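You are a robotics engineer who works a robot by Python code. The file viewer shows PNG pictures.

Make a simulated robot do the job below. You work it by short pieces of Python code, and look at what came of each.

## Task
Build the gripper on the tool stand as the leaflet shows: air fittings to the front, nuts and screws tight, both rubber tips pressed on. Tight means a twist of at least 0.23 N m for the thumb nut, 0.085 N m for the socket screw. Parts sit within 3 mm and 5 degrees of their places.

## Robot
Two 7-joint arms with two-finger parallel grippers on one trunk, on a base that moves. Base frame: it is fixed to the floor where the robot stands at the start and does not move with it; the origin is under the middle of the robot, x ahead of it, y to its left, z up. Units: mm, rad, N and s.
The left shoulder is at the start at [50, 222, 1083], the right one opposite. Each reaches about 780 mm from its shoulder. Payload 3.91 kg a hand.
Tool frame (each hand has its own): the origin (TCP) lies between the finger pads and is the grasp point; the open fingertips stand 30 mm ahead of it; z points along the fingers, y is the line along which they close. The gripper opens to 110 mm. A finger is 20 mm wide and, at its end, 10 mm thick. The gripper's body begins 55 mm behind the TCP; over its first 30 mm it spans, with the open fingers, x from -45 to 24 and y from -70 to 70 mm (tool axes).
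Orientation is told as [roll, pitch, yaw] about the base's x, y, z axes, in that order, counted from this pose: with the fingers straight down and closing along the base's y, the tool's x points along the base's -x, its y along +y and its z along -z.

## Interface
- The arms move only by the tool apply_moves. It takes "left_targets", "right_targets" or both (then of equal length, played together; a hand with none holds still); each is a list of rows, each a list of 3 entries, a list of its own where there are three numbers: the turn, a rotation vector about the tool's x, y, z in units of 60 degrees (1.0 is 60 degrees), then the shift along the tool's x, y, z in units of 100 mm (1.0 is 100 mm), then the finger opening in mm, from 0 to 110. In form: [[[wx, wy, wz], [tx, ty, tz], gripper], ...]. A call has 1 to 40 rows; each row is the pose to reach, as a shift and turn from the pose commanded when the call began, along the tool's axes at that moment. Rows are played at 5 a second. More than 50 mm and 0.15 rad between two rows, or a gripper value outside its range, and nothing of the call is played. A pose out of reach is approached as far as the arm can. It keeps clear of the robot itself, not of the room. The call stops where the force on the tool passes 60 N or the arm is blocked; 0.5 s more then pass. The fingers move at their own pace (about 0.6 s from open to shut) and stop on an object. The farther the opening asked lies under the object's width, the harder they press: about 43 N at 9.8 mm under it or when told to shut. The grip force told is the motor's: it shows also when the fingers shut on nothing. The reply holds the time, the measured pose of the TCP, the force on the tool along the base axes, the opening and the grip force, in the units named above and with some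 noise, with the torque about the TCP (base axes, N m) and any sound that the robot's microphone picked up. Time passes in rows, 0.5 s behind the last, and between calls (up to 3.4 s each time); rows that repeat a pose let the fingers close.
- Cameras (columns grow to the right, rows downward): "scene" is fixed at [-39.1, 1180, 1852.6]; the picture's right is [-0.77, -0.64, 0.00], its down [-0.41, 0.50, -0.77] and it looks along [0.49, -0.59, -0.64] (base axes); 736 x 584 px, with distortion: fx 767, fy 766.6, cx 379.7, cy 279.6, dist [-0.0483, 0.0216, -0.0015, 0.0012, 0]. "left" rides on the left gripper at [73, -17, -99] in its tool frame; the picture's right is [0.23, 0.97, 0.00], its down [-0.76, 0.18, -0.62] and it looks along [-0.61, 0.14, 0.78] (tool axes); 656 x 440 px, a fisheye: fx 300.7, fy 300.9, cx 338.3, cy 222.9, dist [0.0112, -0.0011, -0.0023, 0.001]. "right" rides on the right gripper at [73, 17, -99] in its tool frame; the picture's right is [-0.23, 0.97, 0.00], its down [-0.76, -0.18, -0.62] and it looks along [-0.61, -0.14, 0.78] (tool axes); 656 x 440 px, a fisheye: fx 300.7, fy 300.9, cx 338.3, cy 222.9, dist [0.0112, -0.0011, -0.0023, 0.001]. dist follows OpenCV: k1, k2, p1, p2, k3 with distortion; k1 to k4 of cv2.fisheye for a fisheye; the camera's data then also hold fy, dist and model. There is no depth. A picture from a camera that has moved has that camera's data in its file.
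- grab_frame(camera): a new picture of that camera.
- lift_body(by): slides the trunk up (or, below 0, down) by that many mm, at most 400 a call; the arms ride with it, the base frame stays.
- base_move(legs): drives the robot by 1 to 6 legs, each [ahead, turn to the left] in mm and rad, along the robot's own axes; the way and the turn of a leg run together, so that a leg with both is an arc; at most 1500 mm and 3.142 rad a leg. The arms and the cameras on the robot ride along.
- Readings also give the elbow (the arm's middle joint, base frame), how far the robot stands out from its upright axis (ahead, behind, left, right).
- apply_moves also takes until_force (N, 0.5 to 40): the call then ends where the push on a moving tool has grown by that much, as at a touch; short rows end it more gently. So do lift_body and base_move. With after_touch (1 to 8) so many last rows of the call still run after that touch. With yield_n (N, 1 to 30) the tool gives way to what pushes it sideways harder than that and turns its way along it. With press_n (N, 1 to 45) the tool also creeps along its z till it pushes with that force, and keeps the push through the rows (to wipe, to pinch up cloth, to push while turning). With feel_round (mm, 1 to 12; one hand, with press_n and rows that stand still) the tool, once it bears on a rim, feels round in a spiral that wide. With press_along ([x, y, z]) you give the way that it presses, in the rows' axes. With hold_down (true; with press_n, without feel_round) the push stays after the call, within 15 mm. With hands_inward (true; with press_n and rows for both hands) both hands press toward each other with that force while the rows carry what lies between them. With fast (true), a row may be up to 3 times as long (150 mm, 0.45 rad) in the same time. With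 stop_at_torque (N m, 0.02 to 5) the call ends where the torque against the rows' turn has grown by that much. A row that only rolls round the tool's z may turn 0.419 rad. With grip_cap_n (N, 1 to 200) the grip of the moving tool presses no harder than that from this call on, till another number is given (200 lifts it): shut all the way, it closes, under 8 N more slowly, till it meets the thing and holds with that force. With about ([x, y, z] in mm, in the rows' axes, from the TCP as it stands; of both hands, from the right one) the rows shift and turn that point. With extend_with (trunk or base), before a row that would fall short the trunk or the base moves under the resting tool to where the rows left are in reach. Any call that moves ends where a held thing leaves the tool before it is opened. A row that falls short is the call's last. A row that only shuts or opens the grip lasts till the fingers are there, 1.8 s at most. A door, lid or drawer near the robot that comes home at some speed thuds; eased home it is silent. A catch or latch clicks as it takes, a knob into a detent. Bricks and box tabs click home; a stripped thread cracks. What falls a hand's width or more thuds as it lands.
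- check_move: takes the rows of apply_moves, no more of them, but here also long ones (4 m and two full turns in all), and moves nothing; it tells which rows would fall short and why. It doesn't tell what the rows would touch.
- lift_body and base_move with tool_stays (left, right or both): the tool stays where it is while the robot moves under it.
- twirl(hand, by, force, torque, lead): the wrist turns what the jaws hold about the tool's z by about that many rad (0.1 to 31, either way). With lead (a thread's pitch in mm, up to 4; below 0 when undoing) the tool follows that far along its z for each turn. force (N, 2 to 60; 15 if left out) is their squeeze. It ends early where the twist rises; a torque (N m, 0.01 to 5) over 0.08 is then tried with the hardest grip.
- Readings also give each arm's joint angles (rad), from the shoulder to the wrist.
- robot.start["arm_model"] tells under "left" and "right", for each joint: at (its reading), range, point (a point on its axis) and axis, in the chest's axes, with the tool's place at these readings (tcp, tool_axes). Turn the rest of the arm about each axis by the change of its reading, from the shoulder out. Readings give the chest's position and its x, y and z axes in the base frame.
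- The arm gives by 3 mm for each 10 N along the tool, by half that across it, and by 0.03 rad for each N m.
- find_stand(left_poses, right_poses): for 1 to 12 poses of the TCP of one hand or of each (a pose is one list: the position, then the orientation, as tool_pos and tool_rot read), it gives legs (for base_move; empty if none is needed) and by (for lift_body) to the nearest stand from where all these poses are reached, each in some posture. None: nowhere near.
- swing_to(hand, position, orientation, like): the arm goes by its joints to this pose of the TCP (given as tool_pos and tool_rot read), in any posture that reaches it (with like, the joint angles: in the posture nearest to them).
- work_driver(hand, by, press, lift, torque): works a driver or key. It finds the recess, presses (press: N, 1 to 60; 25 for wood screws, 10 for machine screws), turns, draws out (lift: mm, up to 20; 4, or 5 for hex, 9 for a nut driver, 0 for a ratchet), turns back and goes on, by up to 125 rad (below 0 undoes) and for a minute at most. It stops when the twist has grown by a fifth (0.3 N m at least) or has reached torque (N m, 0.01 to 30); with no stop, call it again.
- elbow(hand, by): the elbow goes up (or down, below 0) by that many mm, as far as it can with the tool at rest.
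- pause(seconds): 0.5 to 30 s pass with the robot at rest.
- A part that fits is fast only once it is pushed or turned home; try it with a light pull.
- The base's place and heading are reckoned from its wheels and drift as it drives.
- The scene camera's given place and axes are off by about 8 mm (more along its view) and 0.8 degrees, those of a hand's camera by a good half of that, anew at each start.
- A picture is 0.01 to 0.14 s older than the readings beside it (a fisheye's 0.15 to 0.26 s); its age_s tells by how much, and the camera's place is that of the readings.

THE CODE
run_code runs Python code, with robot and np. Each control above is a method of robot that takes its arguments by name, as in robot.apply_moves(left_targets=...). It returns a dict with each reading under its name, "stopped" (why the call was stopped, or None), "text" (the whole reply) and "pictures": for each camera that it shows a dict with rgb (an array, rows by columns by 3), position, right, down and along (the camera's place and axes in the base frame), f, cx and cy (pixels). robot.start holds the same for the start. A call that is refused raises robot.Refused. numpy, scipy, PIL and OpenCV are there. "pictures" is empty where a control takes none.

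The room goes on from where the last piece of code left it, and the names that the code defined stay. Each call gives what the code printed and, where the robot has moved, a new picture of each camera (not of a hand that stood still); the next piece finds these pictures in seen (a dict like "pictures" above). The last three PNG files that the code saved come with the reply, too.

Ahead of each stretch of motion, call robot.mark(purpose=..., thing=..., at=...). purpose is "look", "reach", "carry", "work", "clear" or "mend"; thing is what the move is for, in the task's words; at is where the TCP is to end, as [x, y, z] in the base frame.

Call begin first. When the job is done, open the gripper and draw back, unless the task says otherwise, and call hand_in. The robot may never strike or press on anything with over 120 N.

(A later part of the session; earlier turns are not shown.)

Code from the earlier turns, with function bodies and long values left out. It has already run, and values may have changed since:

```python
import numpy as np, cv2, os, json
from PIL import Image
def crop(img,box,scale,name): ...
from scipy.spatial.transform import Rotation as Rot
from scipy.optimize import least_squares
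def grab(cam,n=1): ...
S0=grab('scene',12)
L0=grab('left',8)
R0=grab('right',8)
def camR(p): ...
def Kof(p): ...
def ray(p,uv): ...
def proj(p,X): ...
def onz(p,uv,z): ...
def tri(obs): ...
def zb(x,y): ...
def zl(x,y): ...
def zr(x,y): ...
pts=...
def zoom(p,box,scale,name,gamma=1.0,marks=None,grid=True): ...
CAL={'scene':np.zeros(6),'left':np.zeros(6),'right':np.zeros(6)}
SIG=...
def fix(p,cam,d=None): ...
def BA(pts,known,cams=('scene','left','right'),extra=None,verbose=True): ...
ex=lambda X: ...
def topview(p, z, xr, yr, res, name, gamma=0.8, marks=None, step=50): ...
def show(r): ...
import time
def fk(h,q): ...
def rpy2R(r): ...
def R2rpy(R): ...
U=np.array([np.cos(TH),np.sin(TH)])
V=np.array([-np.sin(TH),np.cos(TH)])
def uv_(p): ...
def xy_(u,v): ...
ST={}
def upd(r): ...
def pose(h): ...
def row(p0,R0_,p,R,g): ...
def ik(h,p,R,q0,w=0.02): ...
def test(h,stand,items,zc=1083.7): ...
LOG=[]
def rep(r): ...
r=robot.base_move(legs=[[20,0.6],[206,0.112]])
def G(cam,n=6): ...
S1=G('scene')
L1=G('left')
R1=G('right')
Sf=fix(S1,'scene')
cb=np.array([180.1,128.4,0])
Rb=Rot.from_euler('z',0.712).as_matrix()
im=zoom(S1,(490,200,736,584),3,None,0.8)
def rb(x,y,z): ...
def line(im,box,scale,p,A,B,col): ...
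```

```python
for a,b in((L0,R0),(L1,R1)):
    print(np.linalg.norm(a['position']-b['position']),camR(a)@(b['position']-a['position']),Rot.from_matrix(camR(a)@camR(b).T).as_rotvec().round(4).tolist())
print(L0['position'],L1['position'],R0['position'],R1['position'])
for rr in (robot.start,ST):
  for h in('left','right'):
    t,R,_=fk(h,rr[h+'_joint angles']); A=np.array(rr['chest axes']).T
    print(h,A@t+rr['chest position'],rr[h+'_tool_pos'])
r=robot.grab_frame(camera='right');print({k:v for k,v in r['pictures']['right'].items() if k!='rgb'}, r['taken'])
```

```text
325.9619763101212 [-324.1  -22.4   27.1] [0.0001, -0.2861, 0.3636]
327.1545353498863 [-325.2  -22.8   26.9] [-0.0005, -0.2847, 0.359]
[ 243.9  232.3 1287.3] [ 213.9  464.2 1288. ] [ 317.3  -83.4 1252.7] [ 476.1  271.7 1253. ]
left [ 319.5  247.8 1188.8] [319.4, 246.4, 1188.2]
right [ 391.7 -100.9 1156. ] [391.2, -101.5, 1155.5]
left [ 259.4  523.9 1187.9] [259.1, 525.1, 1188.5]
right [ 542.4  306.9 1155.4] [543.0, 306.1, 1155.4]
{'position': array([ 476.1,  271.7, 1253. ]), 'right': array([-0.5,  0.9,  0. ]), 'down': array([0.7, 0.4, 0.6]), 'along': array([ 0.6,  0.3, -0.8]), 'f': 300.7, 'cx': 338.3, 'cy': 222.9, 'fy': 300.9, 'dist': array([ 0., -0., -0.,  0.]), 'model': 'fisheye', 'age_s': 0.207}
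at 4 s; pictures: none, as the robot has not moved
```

```python
def orth(R):
    U_,_,Vt=np.linalg.svd(R); return U_@Vt
MOUNT={'right':(np.array([73.2,17.0,-98.6]),orth(np.array([[-0.2266,0.974,0],[-0.7610,-0.1772,-0.6240],[-0.6078,-0.1412,0.7814]]))),
       'left':(np.array([73.2,-17.0,-98.6]),orth(np.array([[0.2266,0.974,0],[-0.7610,0.1772,-0.6240],[-0.6078,0.1412,0.7814]])))}
def fused(h,p=None,rr=None):
    rr=rr or ST
    ts=[np.array(rr[h+'_tool_pos'],float)];Rs=[rpy2R(rr[h+'_tool_rot'])];w=[1]
    t,R,_=fk(h,rr[h+'_joint angles']);A=orth(np.array(rr['chest axes']).T)
    ts.append(A@t+rr['chest position']);Rs.append(A@orth(R));w.append(0.6)
    if p is not None:
        Rt=camR(p).T@MOUNT[h][1]; ts.append(p['position']-Rt@MOUNT[h][0]);Rs.append(Rt);w.append(1)
    w=np.array(w)/sum(w)
    return sum(a*b for a,b in zip(w,ts)),orth(sum(a*b for a,b in zip(w,Rs)))
STAND=1; DRIFT={0:np.zeros(3),1:np.zeros(3)}; PIV=np.array([600,400,0.])
VW={}
def addview(name,p,cam,stand,rr=None):
    v=dict(p); v['cam']=cam; v['stand']=stand; v['name']=name; v['d']=np.zeros(6)
    if cam!='scene': v['tool']=fused(cam,p,rr); v['grip']=(rr or ST)[cam+'_gripper_width']
    VW[name]=v; return v
addview('S0',S0,'scene',0);addview('L0',L0,'left',0,robot.start);addview('R0',R0,'right',0,robot.start);addview('L1',L1,'left',1);addview('R1',R1,'right',1)
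def dr(d): 
    R=Rot.from_rotvec([0,0,d[2]]).as_matrix(); return R, PIV-R@PIV+np.array([d[0],d[1],0])
def toolw(v,d=None,drift=None):
    d=v['d'] if d is None else d; drift=DRIFT[v['stand']] if drift is None else drift
    t,R=v['tool']; t=t+d[3:]; R=Rot.from_rotvec(d[:3]).as_matrix()@R
    A,b=dr(drift); return A@t+b,A@R
def camt(cam,cal=None):
    # camera in tool frame
    cal=CAL[cam] if cal is None else cal
    m,Rm=MOUNT[cam]; return m+Rm.T@cal[3:],Rot.from_rotvec(cal[:3]).as_matrix().T@Rm
def mk(v,pos,R):
    q={k:v[k] for k in('f','fy','cx','cy','dist','model','rgb')}; q['position']=pos;q['right'],q['down'],q['along']=R; return q
def W(v,cal=None,d=None,drift=None):
    v=VW[v] if isinstance(v,str) else v
    if v['cam']=='scene': return fix(v,'scene',cal)
    t,R=toolw(v,d,drift); m,Rm=camt(v['cam'],cal)
    return mk(v,t+R@m,Rm@R.T)
def T(v,cal=None):
    v=VW[v] if isinstance(v,str) else v
    return mk(v,*camt(v['cam'],cal))
OBS={}
def ob(pt,**kw):
    OBS.setdefault(pt,{}).update({k:np.array(v,float) for k,v in kw.items()})
for k,o in pts.items():
    if k in('tip1','tip2'): continue
    for p,uv in o: ob(k,**{{'scene':'S0','left':'L0','right':'R0'}[p['cam']]:uv})
ob('holeNear',R1=(167.1,3.3));ob('holeFar',R1=(159.7,99.3))
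ob('screwA',R1=(215.2,38.4),L1=(70.1,33.2));ob('screwB',R1=(247.0,43.8),L1=(85.2,44.3))
ob('studRtop',R1=(367.9,158.0),L1=(118.7,158.3));ob('studRbot',R1=(366.3,146.5),L1=(129.3,149.3))
ob('basecorner',R1=(376,97.7),L1=(156.3,112));ob('leafcorner',R1=(371.5,188.5),L1=(149.7,183))
ob('keyhole',S0=(384.8,236.2),R1=(180.8,169.7),L1=(31.8,122))
ob('kb1',S0=(388.7,243.7),R1=(192.2,161),L1=(39,119));ob('kb2',S0=(397.7,234),R1=(170.3,156.3),L1=(28.5,110.5));ob('kb3',S0=(372.5,238.3),R1=(192,182.3),L1=(36.7,133.3))
ob('nutfar',S0=(340.7,190.6),R1=(132,224.6));ob('backcorner',S0=(295.7,171.5),R1=(131.3,261.5),L1=(22.7,197.3))
ob('bodyhole',S0=(317.4,265.8),L1=(68.7,172.8));ob('flc1',S0=(319.3,275.2),R1=(256.7,214),L1=(77,173))
ob('f1top',S0=(284.7,269),R1=(286,254.7),L1=(82.8,211.7));ob('f1hole',R1=(297.4,235.4),L1=(99.1,200))
ob('f2top',R0=(576.5,276.7),R1=(295.3,281.3),L1=(89.8,236.2));ob('f2hole',R1=(300.4,258.3),L1=(101.7,219.8))
ob('pock1',S0=(297.6,240),R1=(238,254.6),L1=(54.3,199))
ob('bolt1',S0=zb(677,800),R1=(380.3,105.7),L1=(157.7,118.5),R0=zr(1031,357),L0=zl(749,269));ob('bolt2',S0=zb(528,1007),R1=(459.2,135.6))
ob('hold1',S0=zb(1021,485),R1=(204,23.5),L1=(68.8,18.7),L0=(229,179.5));ob('hold2',S0=zb(947,599),R1=(268.7,34.3),L1=(99.5,41));ob('hold3',S0=zb(882,578),R1=(262.7,58.8),L1=(92.5,58.7));ob('hold4',S0=zb(958,465),R1=(199.7,47),L1=(62.3,35.5),L0=(232.3,196.7))
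ob('studLbot',S0=zb(414,901));ob('studLtop',S0=zb(409,845))
# points fixed on the hand: (view, tool point, pixel, sigma)
TOBS=[('L0',(10,-55,30),(227.3,141.5),1.5),('L0',(10,55,30),(450.5,188),1.5),('L0',(-10,55,30),(436,218),1.5),
      ('R1',(10,-55,30),(235.5,186),1.5),('R1',(-10,-55,30),(248.7,213),1.5),('R1',(10,55,30),(450,144.5),1.5),('R1',(-10,55,30),(451,178),1.5)]
SOBS=[('L0',(-10,-55,30),(593.5,204.7),1),('L0',(10,-55,30),(604.5,209),1),('L0',(-10,65,30),(556,241),1.5),('L0',(10,65,30),(567.3,245.7),1.5)]
XW={}
CONS=[lambda X:[(X['holeFar'][2]-X['holeNear'][2])/.3,(X['screwA'][2]-X['screwB'][2])/.3,*((X['studRtop']-X['studRbot'])[:2]/.3),*((X['studLtop']-X['studLbot'])[:2]/.3),
   (X['studLtop'][2]-X['studRtop'][2])/.3,(X['studLbot'][2]-X['studRbot'][2])/.3,(X['bolt1'][2]-X['bolt2'][2])/.3,(X['backcorner'][2]-X['tablecorner'][2])/.7,
   (X['hold1'][2]-X['hold2'][2])/.3,(X['hold1'][2]-X['hold3'][2])/.3,(X['hold1'][2]-X['hold4'][2])/.3,(X['f1top'][2]-X['f2top'][2])/.3,(X['f1hole'][2]-X['f2hole'][2])/.3]]
XW['studLbot']=onz(W('S0'),OBS['studLbot']['S0'],865);XW['studLtop']=onz(W('S0'),OBS['studLtop']['S0'],902)
def solve(verbose=True,only=None):
    names=list(OBS)
    for n in names:
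        if n not in XW: XW[n]=tri([(W(v),uv) for v,uv in OBS[n].items()])[0]
    cams=['scene','left','right']; vs=[v for v in VW if VW[v]['cam']!='scene' and any(v in OBS[n] for n in names)]; sts=[s for s in DRIFT if s>0]
    sv=np.array([.0012]*3+[.5]*3); sd=np.array([8,8,.01])
    x0=np.concatenate([CAL[c] for c in cams]+[VW[v]['d'] for v in vs]+[DRIFT[s] for s in sts]+[XW[n] for n in names])
    sc=np.concatenate([SIG[c] for c in cams]+[sv]*len(vs)+[sd]*len(sts)+[np.ones(3)]*len(names))
    i1=18;i2=i1+6*len(vs);i3=i2+3*len(sts)
    byv={v:([i for i,n in enumerate(names) if v in OBS[n]],np.array([OBS[n][v] for n in names if v in OBS[n]])) for v in VW}
    def un(x):
        D={0:np.zeros(3)};D.update(zip(sts,x[i2:i3].reshape(-1,3)))
        return dict(zip(cams,x[:18].reshape(-1,6))),dict(zip(vs,x[i1:i2].reshape(-1,6))),D,x[i3:].reshape(-1,3)
    def res(x):
        cal,d,D,X=un(x); r=[]
        for v,(idx,uv) in byv.items():
            if not idx: continue
            vv=VW[v]; e=(proj(W(vv,cal[vv['cam']],d.get(v),D[vv['stand']]),X[idx])-uv).ravel()/0.5
            r.append(np.sign(e)*np.sqrt(2*4*(np.sqrt(1+e*e/4)-1)))
        for v,P,uv,sg in TOBS: r.append((proj(T(v,cal[VW[v]['cam']]),P)-uv)/sg)
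        for v,P,uv,sg in SOBS:
            t,R=toolw(VW[v],d.get(v),D[VW[v]['stand']]); r.append((proj(W('S0',cal['scene']),t+R@np.array(P))-uv)/sg)
        r.append(x[:i3]/sc[:i3]); Xd=dict(zip(names,X))
        for c in CONS: r.append(np.array(c(Xd)))
        return np.concatenate(r)
    o=least_squares(res,x0,x_scale=sc,max_nfev=25)
    cal,d,D,X=un(o.x); CAL.update(cal); DRIFT.update(D); XW.update(zip(names,X))
    for v in vs: VW[v]['d']=d[v]
    if verbose:
        print('cost',round(o.cost,1),len(o.fun)-len(o.x))
        for c in cams: print(c,np.degrees(CAL[c][:3]).round(2).tolist(),CAL[c][3:], camt(c)[0] if c!='scene' else '')
        print('drift',{s:DRIFT[s].round(4).tolist() for s in sts})
        for n in names:
            e={v:(proj(W(v),XW[n])-uv).round(1).tolist() for v,uv in OBS[n].items()}
            bad={k:x for k,x in e.items() if max(map(abs,x))>0.9}
            if only is None or n in only or bad: print(n,XW[n],bad)
        print('tool',[(v,(proj(T(v),P)-uv).round(1).tolist()) for v,P,uv,sg in TOBS])
t0=time.time();solve();print(time.time()-t0)
```

```text
cost 191.8 143
scene [-0.42, 0.26, 0.56] [ 0.   0.1 -5.1] 
left [0.02, -0.0, 0.04] [-0.8 -1.6  5.8] [ 70.7 -17.2 -93.1]
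right [0.04, 0.03, -0.67] [-1.9 -0.  -1.6] [ 74.6  15.4 -99.8]
drift {1: [3.0165, 2.8399, 0.001]}
tablecorner [ 537.5 -104.   796.7] {}
screwA [575.3 119.6 814.8] {}
screwB [565.7 168.7 814.8] {}
holeFar [705.   54.8 809. ] {}
holeNear [549.   19.2 809. ] {}
studRtop [615.3 387.  898.5] {}
studRbot [615.2 387.  862.3] {}
basecorner [556.5 375.4 806.6] {}
leafcorner [702.8 456.6 800.5] {}
keyhole [797.  136.  841.3] {}
kb1 [772.2 152.6 840.6] {}
kb2 [780.3 112.  840.7] {}
kb3 [810.9 161.7 842.9] {}
nutfar [1021.9   27.8  809.4] {}
backcorner [1183.1   21.   796.7] {'L1': [-21.7, -20.0]}
bodyhole [876.4 271.  802.5] {}
flc1 [853.1 291.7 802.2] {}
f1top [872.8 369.1 858. ] {}
f1hole [860.4 381.4 808.3] {}
f2top [935.3 414.5 858. ] {}
f2hole [916.8 413.1 808.3] {}
pock1 [915.1 285.7 862.8] {}
bolt1 [563.9 386.1 807.9] {}
bolt2 [537.3 525.9 807.9] {}
hold1 [561.5  91.3 807.3] {}
hold2 [542.3 190.8 807.3] {}
hold3 [579.1 197.8 807.3] {}
hold4 [598.3  98.1 807.3] {}
studLbot [583.7 546.  862.3] {}
studLtop [583.7 546.1 898.5] {}
tool [('L0', [0.2, -0.3]), ('L0', [0.6, -0.7]), ('L0', [-0.4, 0.0]), ('R1', [0.1, -1.1]), ('R1', [0.9, 1.6]), ('R1', [-0.5, -0.8]), ('R1', [-0.6, 0.7])]
2.2761425971984863
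at 4 s; pictures: none, as the robot has not moved
```

```python
del OBS['backcorner']['L1']; solve(only=['holeFar','holeNear','studRtop','studLtop','tablecorner'])
from scipy.spatial.transform import Slerp
from scipy.interpolate import CubicSpline, PchipInterpolator
def Rz(deg): return rpy2R([0,0,np.radians(deg)])
def cur(h):
    # tool pose in the world frame, fused readings
    t,R=fused(h); A,b=dr(DRIFT[STAND]); return A@t+b,A@R
GRIP={'left':110,'right':110}
def plan(h,wps,v=200,w=0.65,start=None,ease=True):
    # wps: list of (pos, R, grip); smooth path through them -> rows
    p0,R0_=start or cur(h)
    P=[p0]+[np.array(a[0],float) for a in wps]; Rs=[R0_]+[a[1] for a in wps]; Gs=[GRIP[h]]+[a[2] for a in wps]
    dt=[max(np.linalg.norm(P[i+1]-P[i])/v,np.linalg.norm(Rot.from_matrix(Rs[i].T@Rs[i+1]).as_rotvec())/w,1e-3) for i in range(len(wps))]
    ts=np.r_[0,np.cumsum(dt)]; Tt=ts[-1]
    fp=PchipInterpolator(ts,np.array(P)) if len(P)>2 else (lambda t:P[0]+(P[1]-P[0])*t/Tt)
    fr=Slerp(ts,Rot.from_matrix([orth(R) for R in Rs]))
    n=max(1,int(np.ceil(Tt/0.2)))
    while True:
        if ease and n>=3:
            k=np.arange(n)+0.5; sp=np.minimum(1,np.minimum(k/1.5,(n-k)/2.5)); s=np.cumsum(sp)/sp.sum()
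        else: s=(np.arange(n)+1)/n
        tt=np.minimum(s*Tt,Tt); PP=[p0]+[fp(t) for t in tt]; RR=[R0_]+[fr(t).as_matrix() for t in tt]
        ms=max(np.linalg.norm(PP[i+1]-PP[i]) for i in range(n)); mr=max(np.linalg.norm(Rot.from_matrix(RR[i].T@RR[i+1]).as_rotvec()) for i in range(n))
        if ms<=min(49,v*0.2*1.2) and mr<=min(0.147,w*0.2*1.2): break
        n+=1
    return [row(p0,R0_,PP[i+1],RR[i+1],round(float(np.interp(tt[i],ts,Gs)),1)) for i in range(n)]
def brief(r,h):
    upd(r); LOG.append({k:v for k,v in r.items() if k!='pictures'})
    t,R=cur(h)
    print('t',r['clock'],'stop',r['stopped'],'| world',t,'rpy',np.degrees(R2rpy(R)).round(2).tolist(),'F',r[h+'_wrist_force'],'Tq',r[h+'_wrist_torque'],'w',r[h+'_gripper_width'],r[h+'_finger_force'],'q',r[h+'_joint angles'],'chest z',r['chest position'][2])
    base=('clock','left_','right_','trunk','robot x','stands','chest')
    for l in r['text'].split('\n'):
        if not l.startswith(base) or 'mean' in l: print('   >',l)
def chk(h,rows):
    r=robot.check_move(**{h+'_targets':rows}); return r['text']
def run(h,rows,check=True,**kw):
    if check:
        c=chk(h,rows)
        if 'fall short' in c: print('NOT RUN',c); return None
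    r=robot.apply_moves(**{h+'_targets':rows},**kw); GRIP[h]=rows[-1][2]; brief(r,h); return r
def snap(name,h='right',n=6):
    p=grab(h,n); v=addview(name,p,h,STAND); return v
c=(XW['holeFar']+XW['holeNear'])/2; d=XW['holeFar']-XW['holeNear']; yaw=np.degrees(np.arctan2(d[1],d[0])); print(c,yaw)
g=c+6*d/np.linalg.norm(d)
rows=plan('right',[([605,110,1010],Rz(20),90),([g[0],g[1],890],Rz(yaw),76)])
print(len(rows),chk('right',rows))
robot.mark(purpose='reach',thing='blue adapter plate',at=[g[0],g[1],829])
r=run('right',rows)
```

```text
cost 29.9 141
scene [-0.36, 0.27, 0.61] [-0.6  1.1 -5.7] 
left [-0.03, -0.0, 0.02] [-0.9 -1.7  5.6] [ 70.9 -17.3 -93.2]
right [-0.02, -0.02, -0.63] [-1.7 -0.2 -1.7] [ 74.8  15.6 -99.8]
drift {1: [2.9749, 2.5624, 0.0024]}
tablecorner [ 538.  -104.3  796.5] {}
holeFar [705.5  54.5 809.1] {}
holeNear [549.4  19.  809.1] {}
studRtop [615.9 386.9 898.5] {}
studLtop [584.3 546.2 898.4] {}
tool [('L0', [0.5, -0.2]), ('L0', [0.6, -0.5]), ('L0', [-0.4, 0.1]), ('R1', [0.1, -1.1]), ('R1', [0.9, 1.6]), ('R1', [-0.7, -0.9]), ('R1', [-0.8, 0.5])]
[627.5  36.8 809.1] 12.80707363416393
11 every row is in reach
t 6.3 stop None | world [632.8  38.5 889.4] rpy [-0.08, 0.14, 12.66] F [-0.3, -0.3, -0.2] Tq [0.02, 0.03, 0.0] w 76.2 0.1 q [1.925, 1.688, -1.92, 2.325, -1.597, 1.602, -2.005] chest z 1083.3
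   > right joints allow a turn about the tool's z of: [4.887, -0.873]
at 6 s; pictures: scene, right
```

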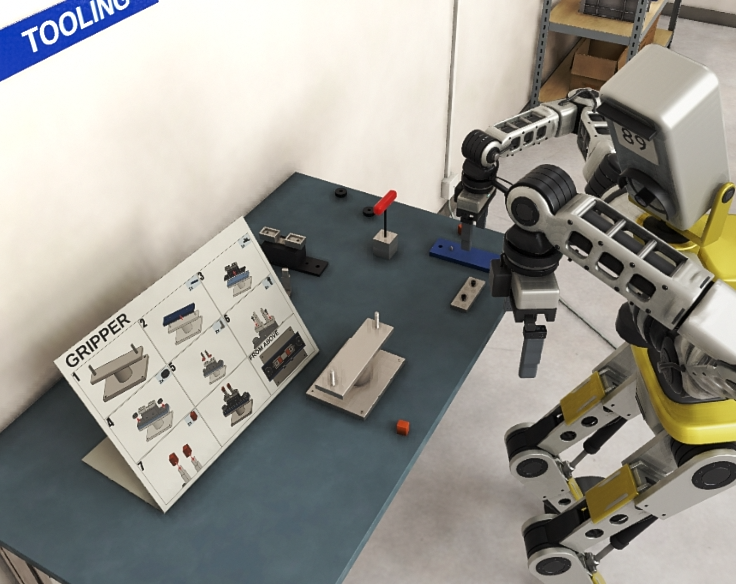

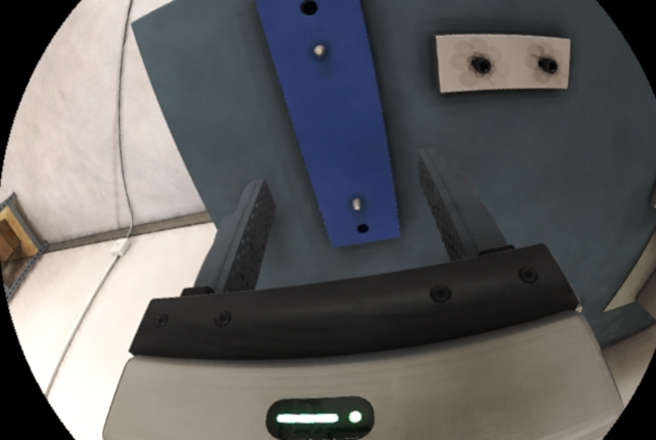

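```python
v=snap('R2')
w=W('R2')
mk_=[proj(w,XW[n]) for n in('holeFar','holeNear','hold1','hold2','hold3','hold4','screwA','screwB','tablecorner')]
print(np.array(mk_))
zoom(v,(245,0,385,90),8,'a.png',0.6,mk_)
zoom(v,(240,135,450,255),6,'b.png',0.55,mk_)
zoom(v,(425,20,585,105),8,'c.png',0.7,mk_)
```

```text
[[362.3 229.3]
 [307.6   8.2]
 [434.6  34.9]
 [571.8  37.9]
 [568.9  89.4]
 [439.2  94.3]
 [480.6  65.2]
 [548.2  65. ]
 [131.4  23.3]]
at 6 s; pictures: a.png, b.png, c.png
```

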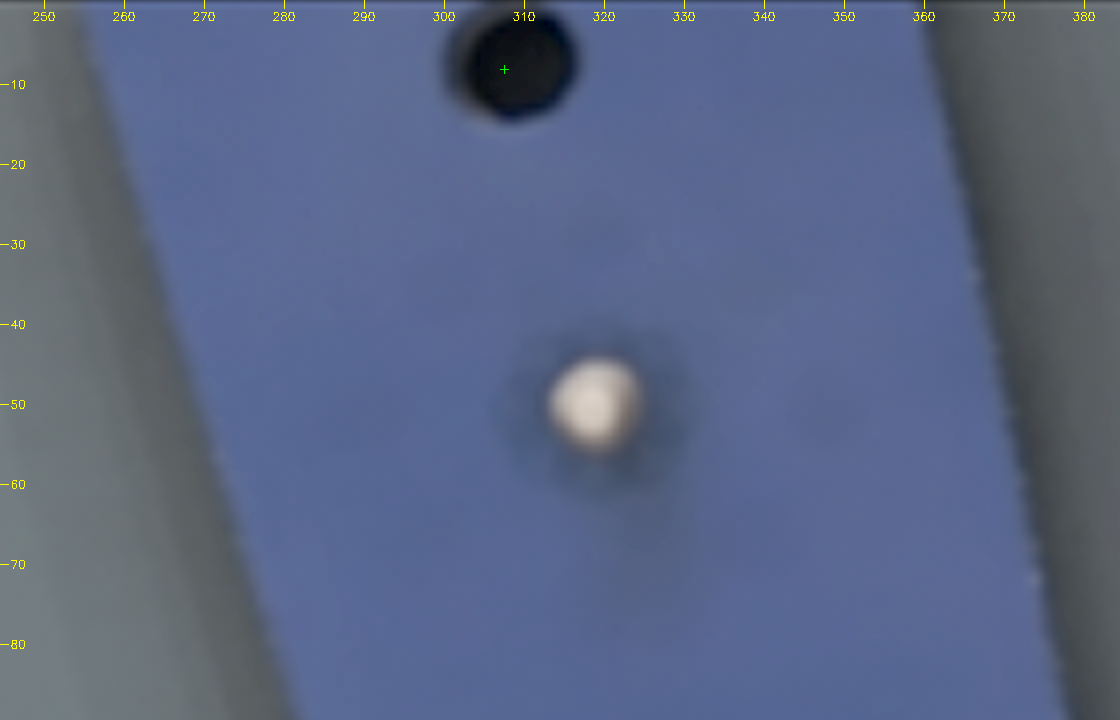

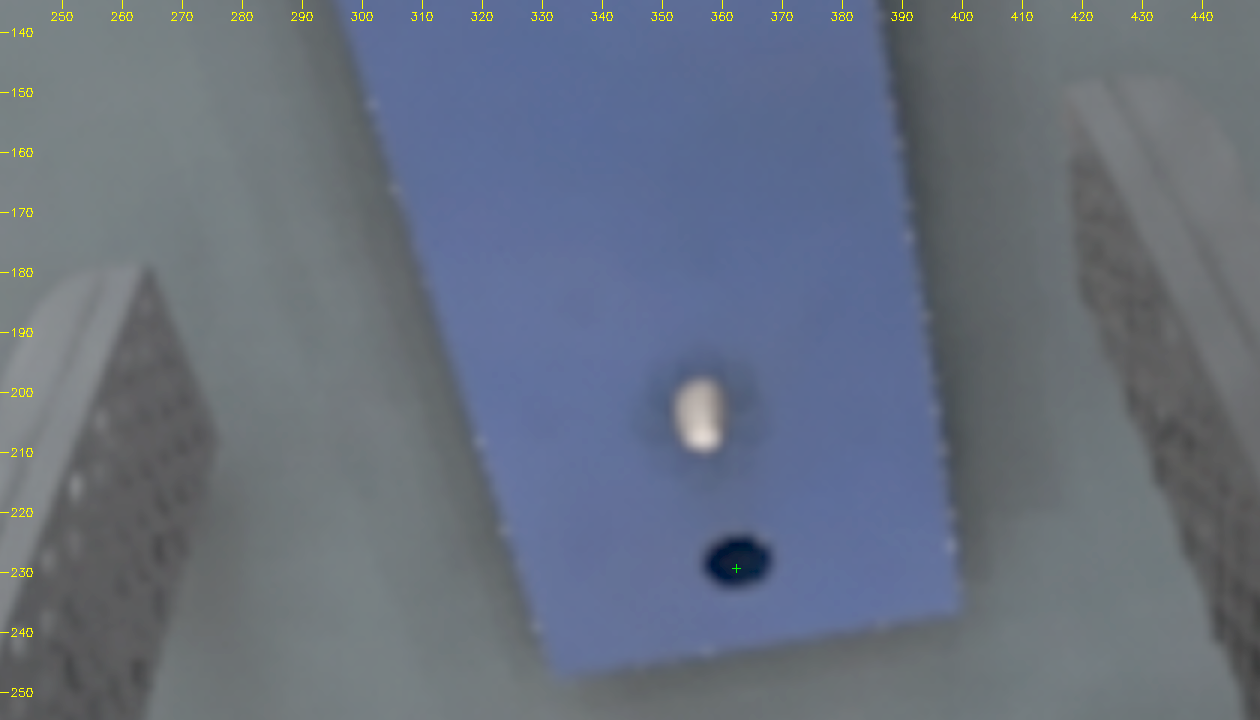

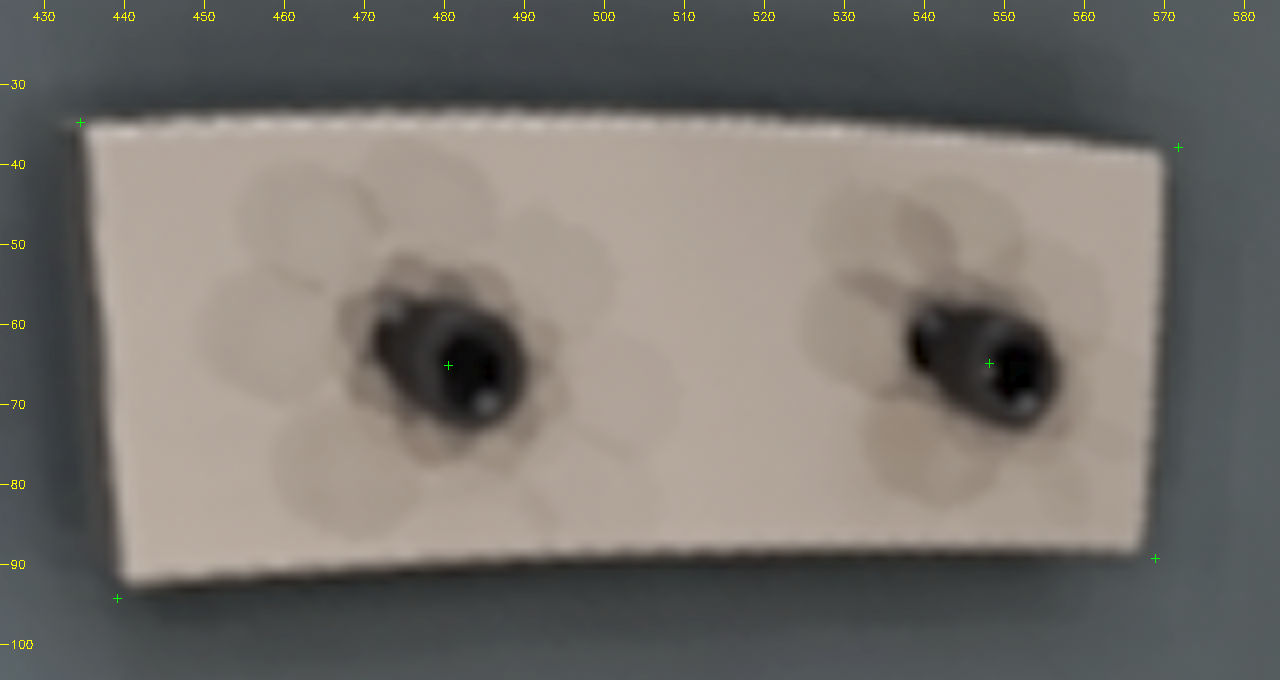

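```python
ob('holeNear',R2=(308.5,7.2));ob('holeFar',R2=(362.6,228.2))
for n in('hold1','hold2','hold3','hold4'):
    for k in('R1','L1','L0','S0'): OBS[n].pop(k,None) if False else None
ob('screwA',R2=(480.7,65));ob('screwB',R2=(547.8,65.2));ob('tablecorner',R2=(131.5,22.5))
TOBS+=[('R2',(10,-38.1,30),(264.3,178.5),1.2),('R2',(-10,-38.1,30),(276.3,207.5),1.2),('R2',(10,38.1,30),(417,149),1.2),('R2',(-10,38.1,30),(419.3,182),1.5)]
solve(only=['holeFar','holeNear','studRtop','studLtop','tablecorner','screwA','screwB'])
w=W('R2'); zt=XW['holeFar'][2]
for uv in[(332.3,248.3),(400.2,236.7),(319,50),(356,201),(255,0),(360.5,0)]: print(onz(w,uv,zt))
print([onz(w,uv,zt) for uv in[(300.3,7.2),(316.7,7.2)]])
```

```text
cost 33.0 159
scene [-0.39, 0.24, 0.59] [-0.4  0.7 -6.3] 
left [-0.04, 0.03, 0.01] [-0.9 -1.7  5.7] [ 70.9 -17.4 -93.1]
right [-0.03, 0.01, -0.64] [-1.8 -0.  -1.4] [ 74.5  15.4 -99.6]
drift {1: [3.0134, 2.5375, 0.003]}
tablecorner [ 538.3 -104.3  796.2] {}
screwA [576.3 119.6 814.2] {}
screwB [566.8 168.7 814.2] {}
holeFar [705.7  54.8 808.6] {}
holeNear [549.6  19.3 808.6] {}
studRtop [616.1 387.2 898.1] {}
studLtop [584.5 546.6 898.1] {}
tool [('L0', [0.3, -0.2]), ('L0', [0.6, -0.5]), ('L0', [-0.4, 0.1]), ('R1', [-0.1, -1.4]), ('R1', [0.7, 1.4]), ('R1', [-0.4, -1.3]), ('R1', [-0.5, 0.2]), ('R2', [0.2, -0.7]), ('R2', [1.0, 1.4]), ('R2', [-1.0, -0.7]), ('R2', [-0.1, 1.4])]
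[727.1  31.  808.6]
[714.1  85.7 808.6]
[575.1  24.8 808.6]
[680.   48.7 808.6]
[542.7 -10.6 808.6]
[545.4  47.7 808.6]
[array([549.3,  14.8, 808.6]), array([549.7,  23.9, 808.6])]
at 6 s; pictures: none, as the robot has not moved
```

```python
def last(rows,g,n=1): return [[rows[-1][0],rows[-1][1],g] for i in range(n)]
def now(h,name=None):
    # best pose of the tool: from the view taken at this rest, if there is one
    return toolw(VW[name]) if name else cur(h)
c=(XW['holeFar']+XW['holeNear'])/2; d=XW['holeFar']-XW['holeNear']; yaw=np.degrees(np.arctan2(d[1],d[0]))
g=c+6*d/np.linalg.norm(d)
rows=plan('right',[([g[0],g[1],829],Rz(yaw),76)],v=100,start=now('right','R2'))
rows+=last(rows,76)+last(rows,0)
r=run('right',rows)
v=snap('R3')
zoom(v,(200,0,520,300),4,'a.png',0.6)
```

```text
t 8.6 stop None | world [633.2  41.4 830.6] rpy [0.08, -0.2, 13.03] F [-0.1, 0.4, 0.5] Tq [-0.07, -0.02, 0.0] w 55.7 42.9 q [1.782, 1.658, -2.026, 2.299, -1.752, 1.398, -1.995] chest z 1083.3
   > left_mean force: [0.1, -0.1, 0.08]
   > right_mean force: [-0.55, 0.1, 0.19]
   > right joints allow a turn about the tool's z of: [4.887, -0.873]
at 9 s; pictures: scene, right, a.png
```

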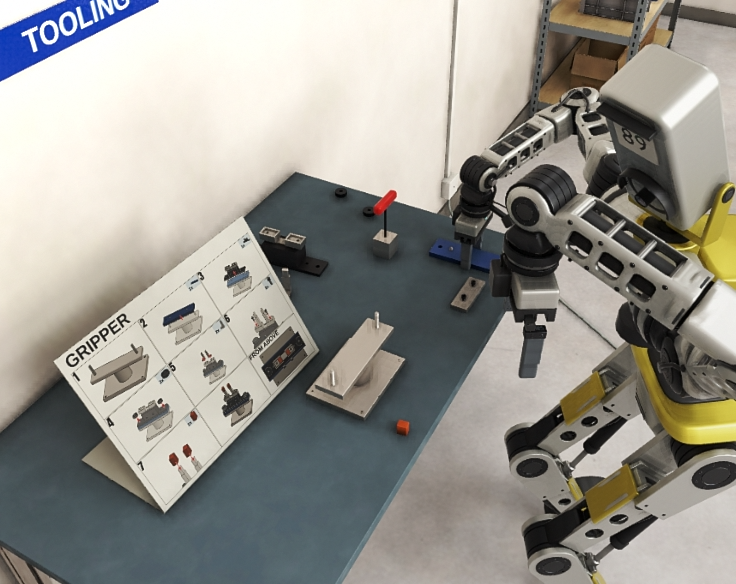

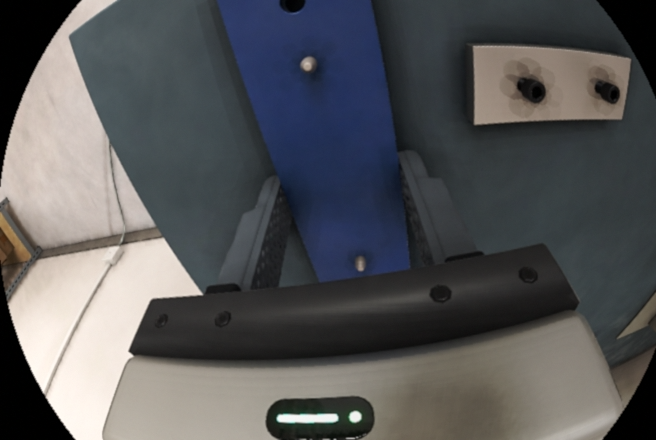

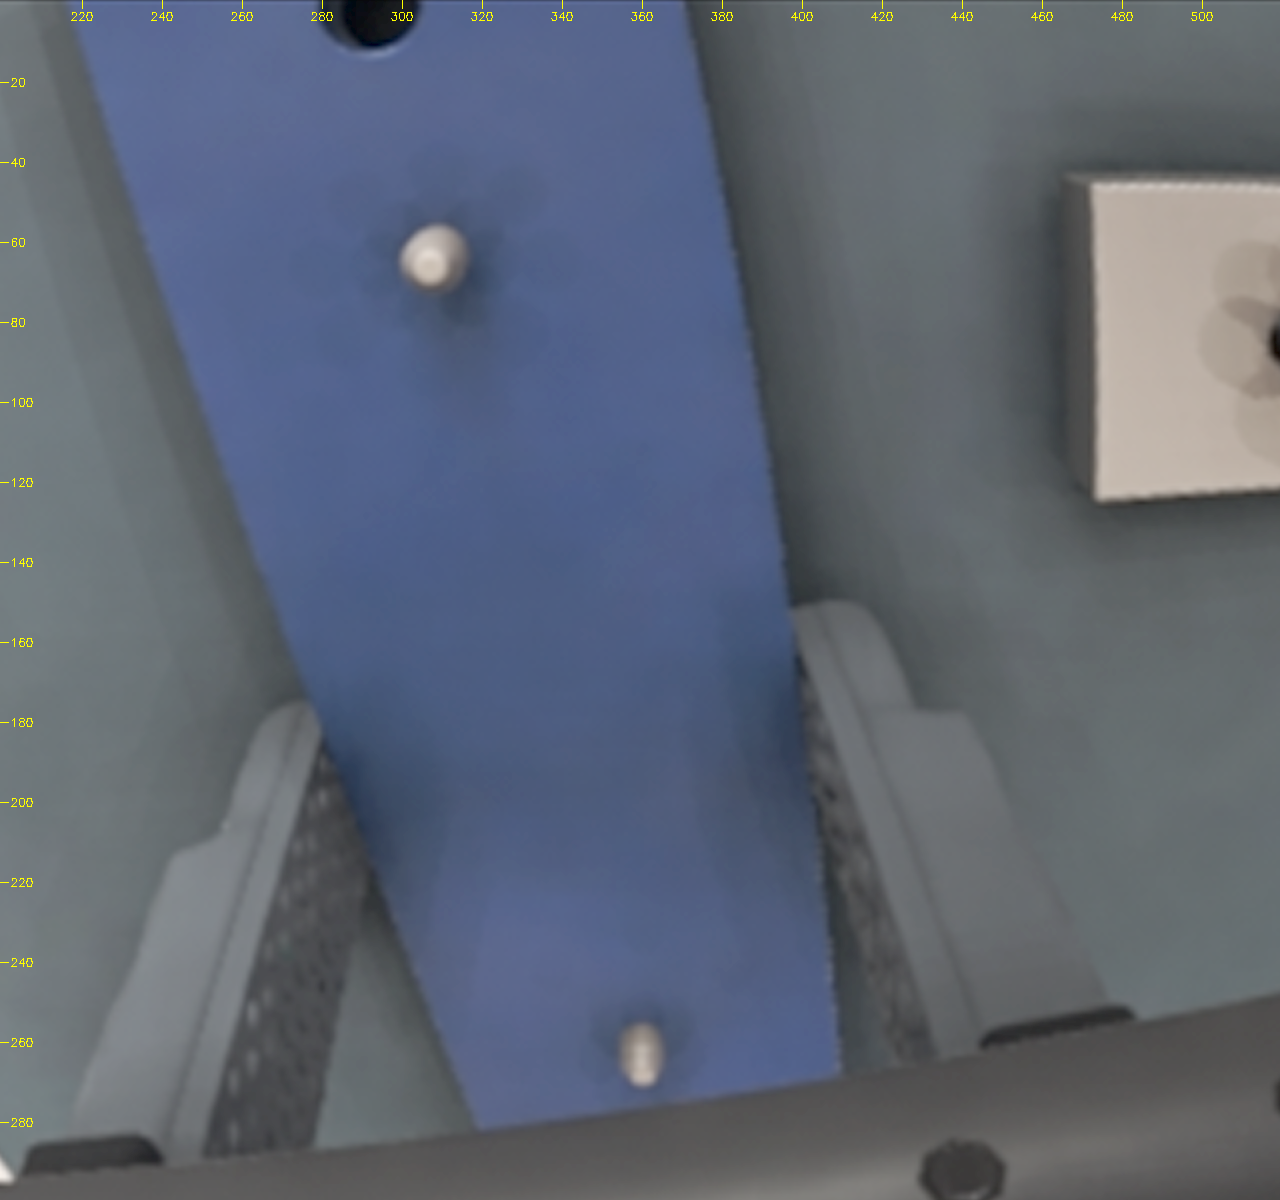

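```python
v=VW['R3']
zoom(v,(455,30,640,135),7,'a.png',0.7,[proj(W('R3'),XW[n]) for n in('hold1','hold2','hold3','hold4','screwA','screwB')])
zoom(v,(265,0,335,80),12,'b.png',0.55)
def edgepts(img,A,B,n=30,half=4,chan=None,sign=0):
    # subpixel edge along segment A-B (pixels)
    from scipy.ndimage import map_coordinates, gaussian_filter1d
    f=img.astype(float); f=f@np.array(chan) if chan is not None else f.mean(2)
    A=np.array(A,float);B=np.array(B,float);d=(B-A)/np.linalg.norm(B-A);nn=np.array([-d[1],d[0]]);out=[]
    s=np.arange(-half,half+.01,0.1)
    for P in np.linspace(A,B,n):
        pr=np.mean([map_coordinates(f,[(P[1]+o*d[1])+s*nn[1],(P[0]+o*d[0])+s*nn[0]],order=3,mode='nearest') for o in(-1,0,1)],0)
        gq=gaussian_filter1d(pr,5,order=1); gq=np.abs(gq) if sign==0 else gq*sign
        out.append(P+s[np.argmax(gq)]*nn)
    return np.array(out)
t=T('R3'); zt=toolw(v)[0][2]-XW['holeFar'][2]; print('z top in tool',zt)
for A,B in[((219,5),(243,85)),((245,90),(275,168)),((298,228),(317,277)),((371,5),(386,85)),((386,85),(396,145)),((403,215),(409,262))]:
    e=edgepts(v['rgb'],A,B,6,chan=[-1,0,1.]); print(onz(t,e,zt)[:,:2].round(1).tolist())
```

```text
z top in tool 21.783009123131706
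[[94.3, -28.4], [87.1, -28.4], [80.1, -28.4], [73.0, -28.3], [65.9, -28.4], [58.8, -28.3]]
[[56.5, -28.3], [49.2, -28.3], [41.8, -28.2], [34.1, -28.3], [26.1, -28.2], [17.8, -28.2]]
[[-18.9, -28.2], [-25.9, -28.1], [-33.4, -28.1], [-41.3, -28.3], [-49.7, -28.3], [-58.6, -28.3]]
[[77.8, 27.8], [71.3, 27.7], [64.8, 27.8], [58.3, 27.8], [51.6, 27.9], [44.8, 27.8]]
[[44.8, 27.8], [39.6, 27.7], [34.3, 27.8], [28.8, 27.8], [23.2, 27.8], [17.3, 27.7]]
[[-22.1, 27.5], [-28.5, 27.9], [-35.2, 27.6], [-42.3, 27.7], [-49.8, 27.9], [-57.8, 27.7]]
at 9 s; pictures: a.png, b.png
```

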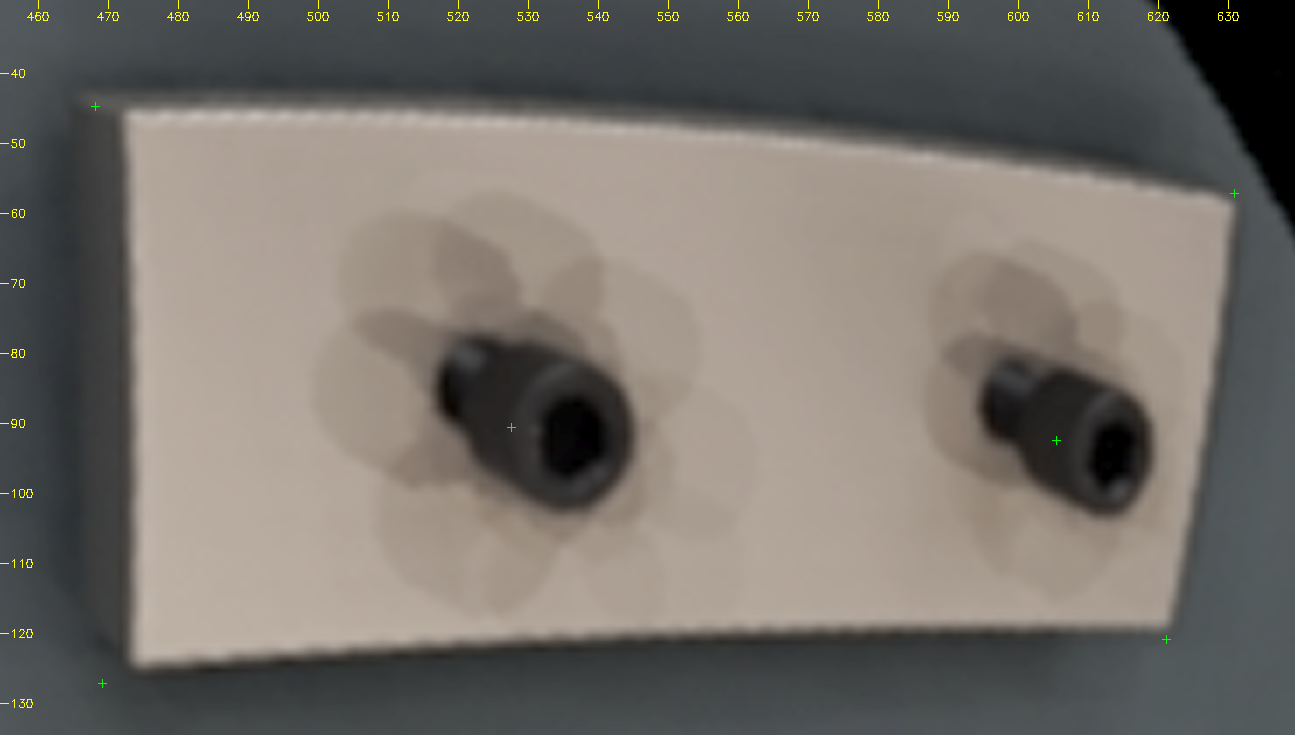

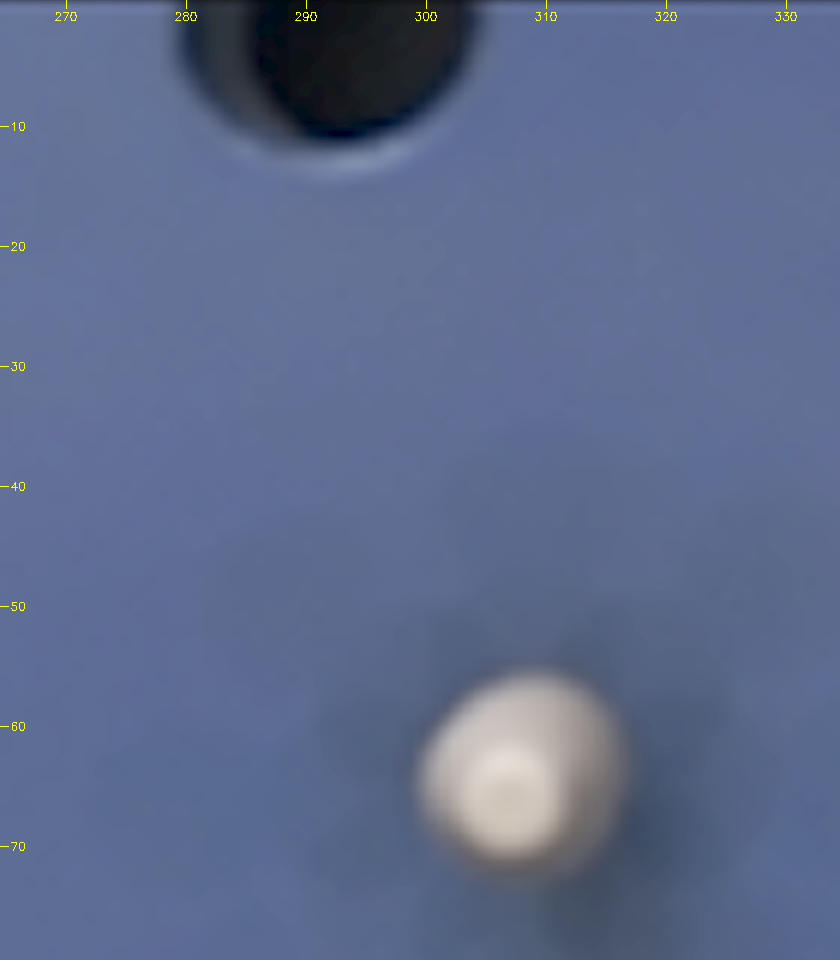

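```python
for n,a,b in[('hold1',(435.3,35),(472.3,45.3)),('hold2',(570.3,38),(631,57.7)),('hold3',(567.3,88.8),(622,119.5)),('hold4',(439.7,93),(473.3,125))]:
    OBS[n]={'R2':np.array(a),'R3':np.array(b),'S0':OBS[n]['S0']}
ob('scAtop',R2=(483.3,65.7),R3=(536.5,91.7));ob('scBtop',R2=(551.2,66),R3=(613.3,94.3))
CONS.append(lambda X:[(X['scAtop'][2]-X['scBtop'][2])/.2,*((X['scAtop']-X['screwA'])[:2]/.5),*((X['scBtop']-X['screwB'])[:2]/.5)])
solve(only=['holeFar','hold1','scAtop','scBtop','tablecorner'])
t=T('R3'); zt=toolw(VW['R3'])[0][2]-XW['holeFar'][2]; print(toolw(VW['R3'])[0],zt,'hole in tool',onz(t,(292.3,2.5),zt),'pin',onz(t,(308.7,63.3),zt))
sc_=(XW['studRtop']+XW['studLtop'])/2; d=XW['studLtop']-XW['studRtop']; ys=np.degrees(np.arctan2(d[1],d[0]))-180; print(sc_,ys)
U3=np.r_[U,0];V3=np.r_[V,0];Z3=np.array([0,0,1.])
p,R=toolw(VW['R3'])
tg=sc_-55*U3-15*V3; tg[2]=952
rows=plan('right',[(p+[0,0,35],Rz(11),0),([605,150,930],Rz(-15),0),(tg,Rz(ys),0)],v=200,start=(p,R))
robot.mark(purpose='carry',thing='blue adapter plate',at=[sc_[0],sc_[1],896])
r=run('right',rows)
v=snap('R4')
```

```text
cost 34.3 162
scene [-0.42, 0.25, 0.6] [ 0.3 -0.2 -3.3] 
left [-0.02, 0.04, 0.03] [-1.  -1.7  5.5] [ 70.9 -17.5 -93.3]
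right [0.03, 0.08, -0.62] [-2.   0.1 -1.3] [ 74.4  15.2 -99.6]
drift {1: [2.9183, 2.2537, 0.0027]}
tablecorner [ 537.8 -103.8  796.4] {}
holeFar [704.8  55.2 809. ] {}
hold1 [562.4  92.1 807.1] {}
scAtop [575.4 119.9 818.8] {}
scBtop [566.1 168.7 818.8] {}
tool [('L0', [0.5, -0.2]), ('L0', [0.6, -0.5]), ('L0', [-0.4, 0.1]), ('R1', [-0.2, -1.4]), ('R1', [0.6, 1.4]), ('R1', [-0.4, -1.3]), ('R1', [-0.5, 0.2]), ('R2', [0.2, -0.7]), ('R2', [0.9, 1.5]), ('R2', [-0.9, -0.7]), ('R2', [-0.1, 1.3])]
[632.9  40.4 830.2] 21.136392640494478 hole in tool [85.3 -0.4 21.1] pin [60.  -0.4 21.1]
[599.5 466.4 898.8] -78.79368194519171
t 12.6 stop None | world [548.9 439.5 952.1] rpy [-0.04, -0.21, -78.52] F [-0.8, 0.1, -3.0] Tq [-0.03, -0.01, 0.0] w 55.7 42.7 q [1.913, 0.161, -1.871, 1.337, -1.182, 1.429, 0.04] chest z 1083.1
   > right joints allow a turn about the tool's z of: [3.316, -2.967]
at 13 s; pictures: scene, right
```

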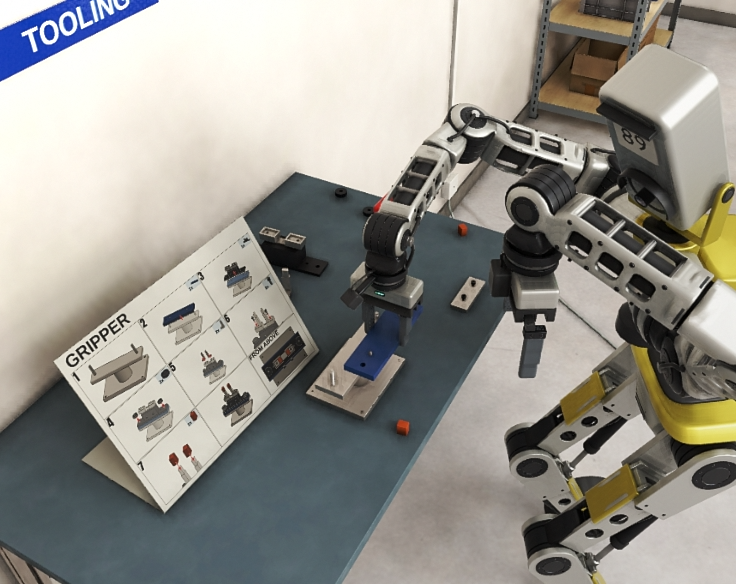

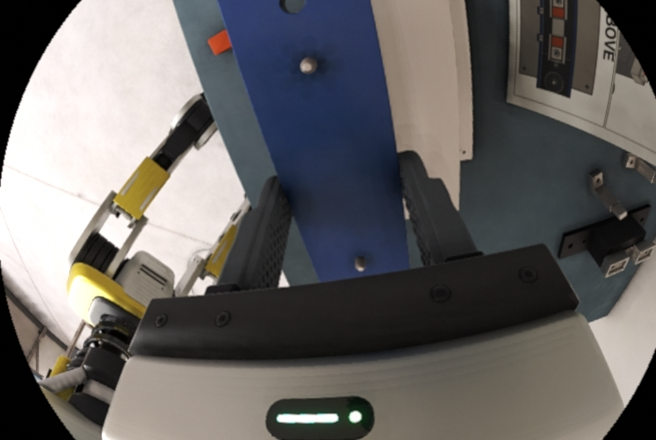

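```python
w=W('R4')
names=['studRtop','studRbot','studLtop','studLbot','leafcorner','f1top','f1hole','f2top','f2hole','bodyhole','flc1','pock1']
print({n:proj(w,XW[n]).round(1).tolist() for n in names})
m=[proj(w,XW[n]) for n in names]
zoom(v,(365,0,545,250),5,'a.png',0.9,m)
zoom(v,(545,135,656,290),8,'b.png',0.6,m)
S2=G('scene')
p,R=toolw(v)
zoom(S2,(295,300,420,425),9,'c.png',0.9,[proj(W('S0'),q) for q in [XW['studLtop'],XW['studLbot'],p+R@[85.3,-.4,21.1]]])
```

```text
{'studRtop': [439.5, 229.7], 'studRbot': [427.6, 199.7], 'studLtop': [414.5, -36.5], 'studLbot': [400.3, -26.9], 'leafcorner': [509.1, 100.4], 'f1top': [624.1, 214.3], 'f1hole': [598.8, 180.7], 'f2top': [664.9, 184.1], 'f2hole': [632.8, 162.1], 'bodyhole': [571.6, 245.2], 'flc1': [566.2, 234.5], 'pock1': [614.3, 265.8]}
at 13 s; pictures: a.png, b.png, c.png
```

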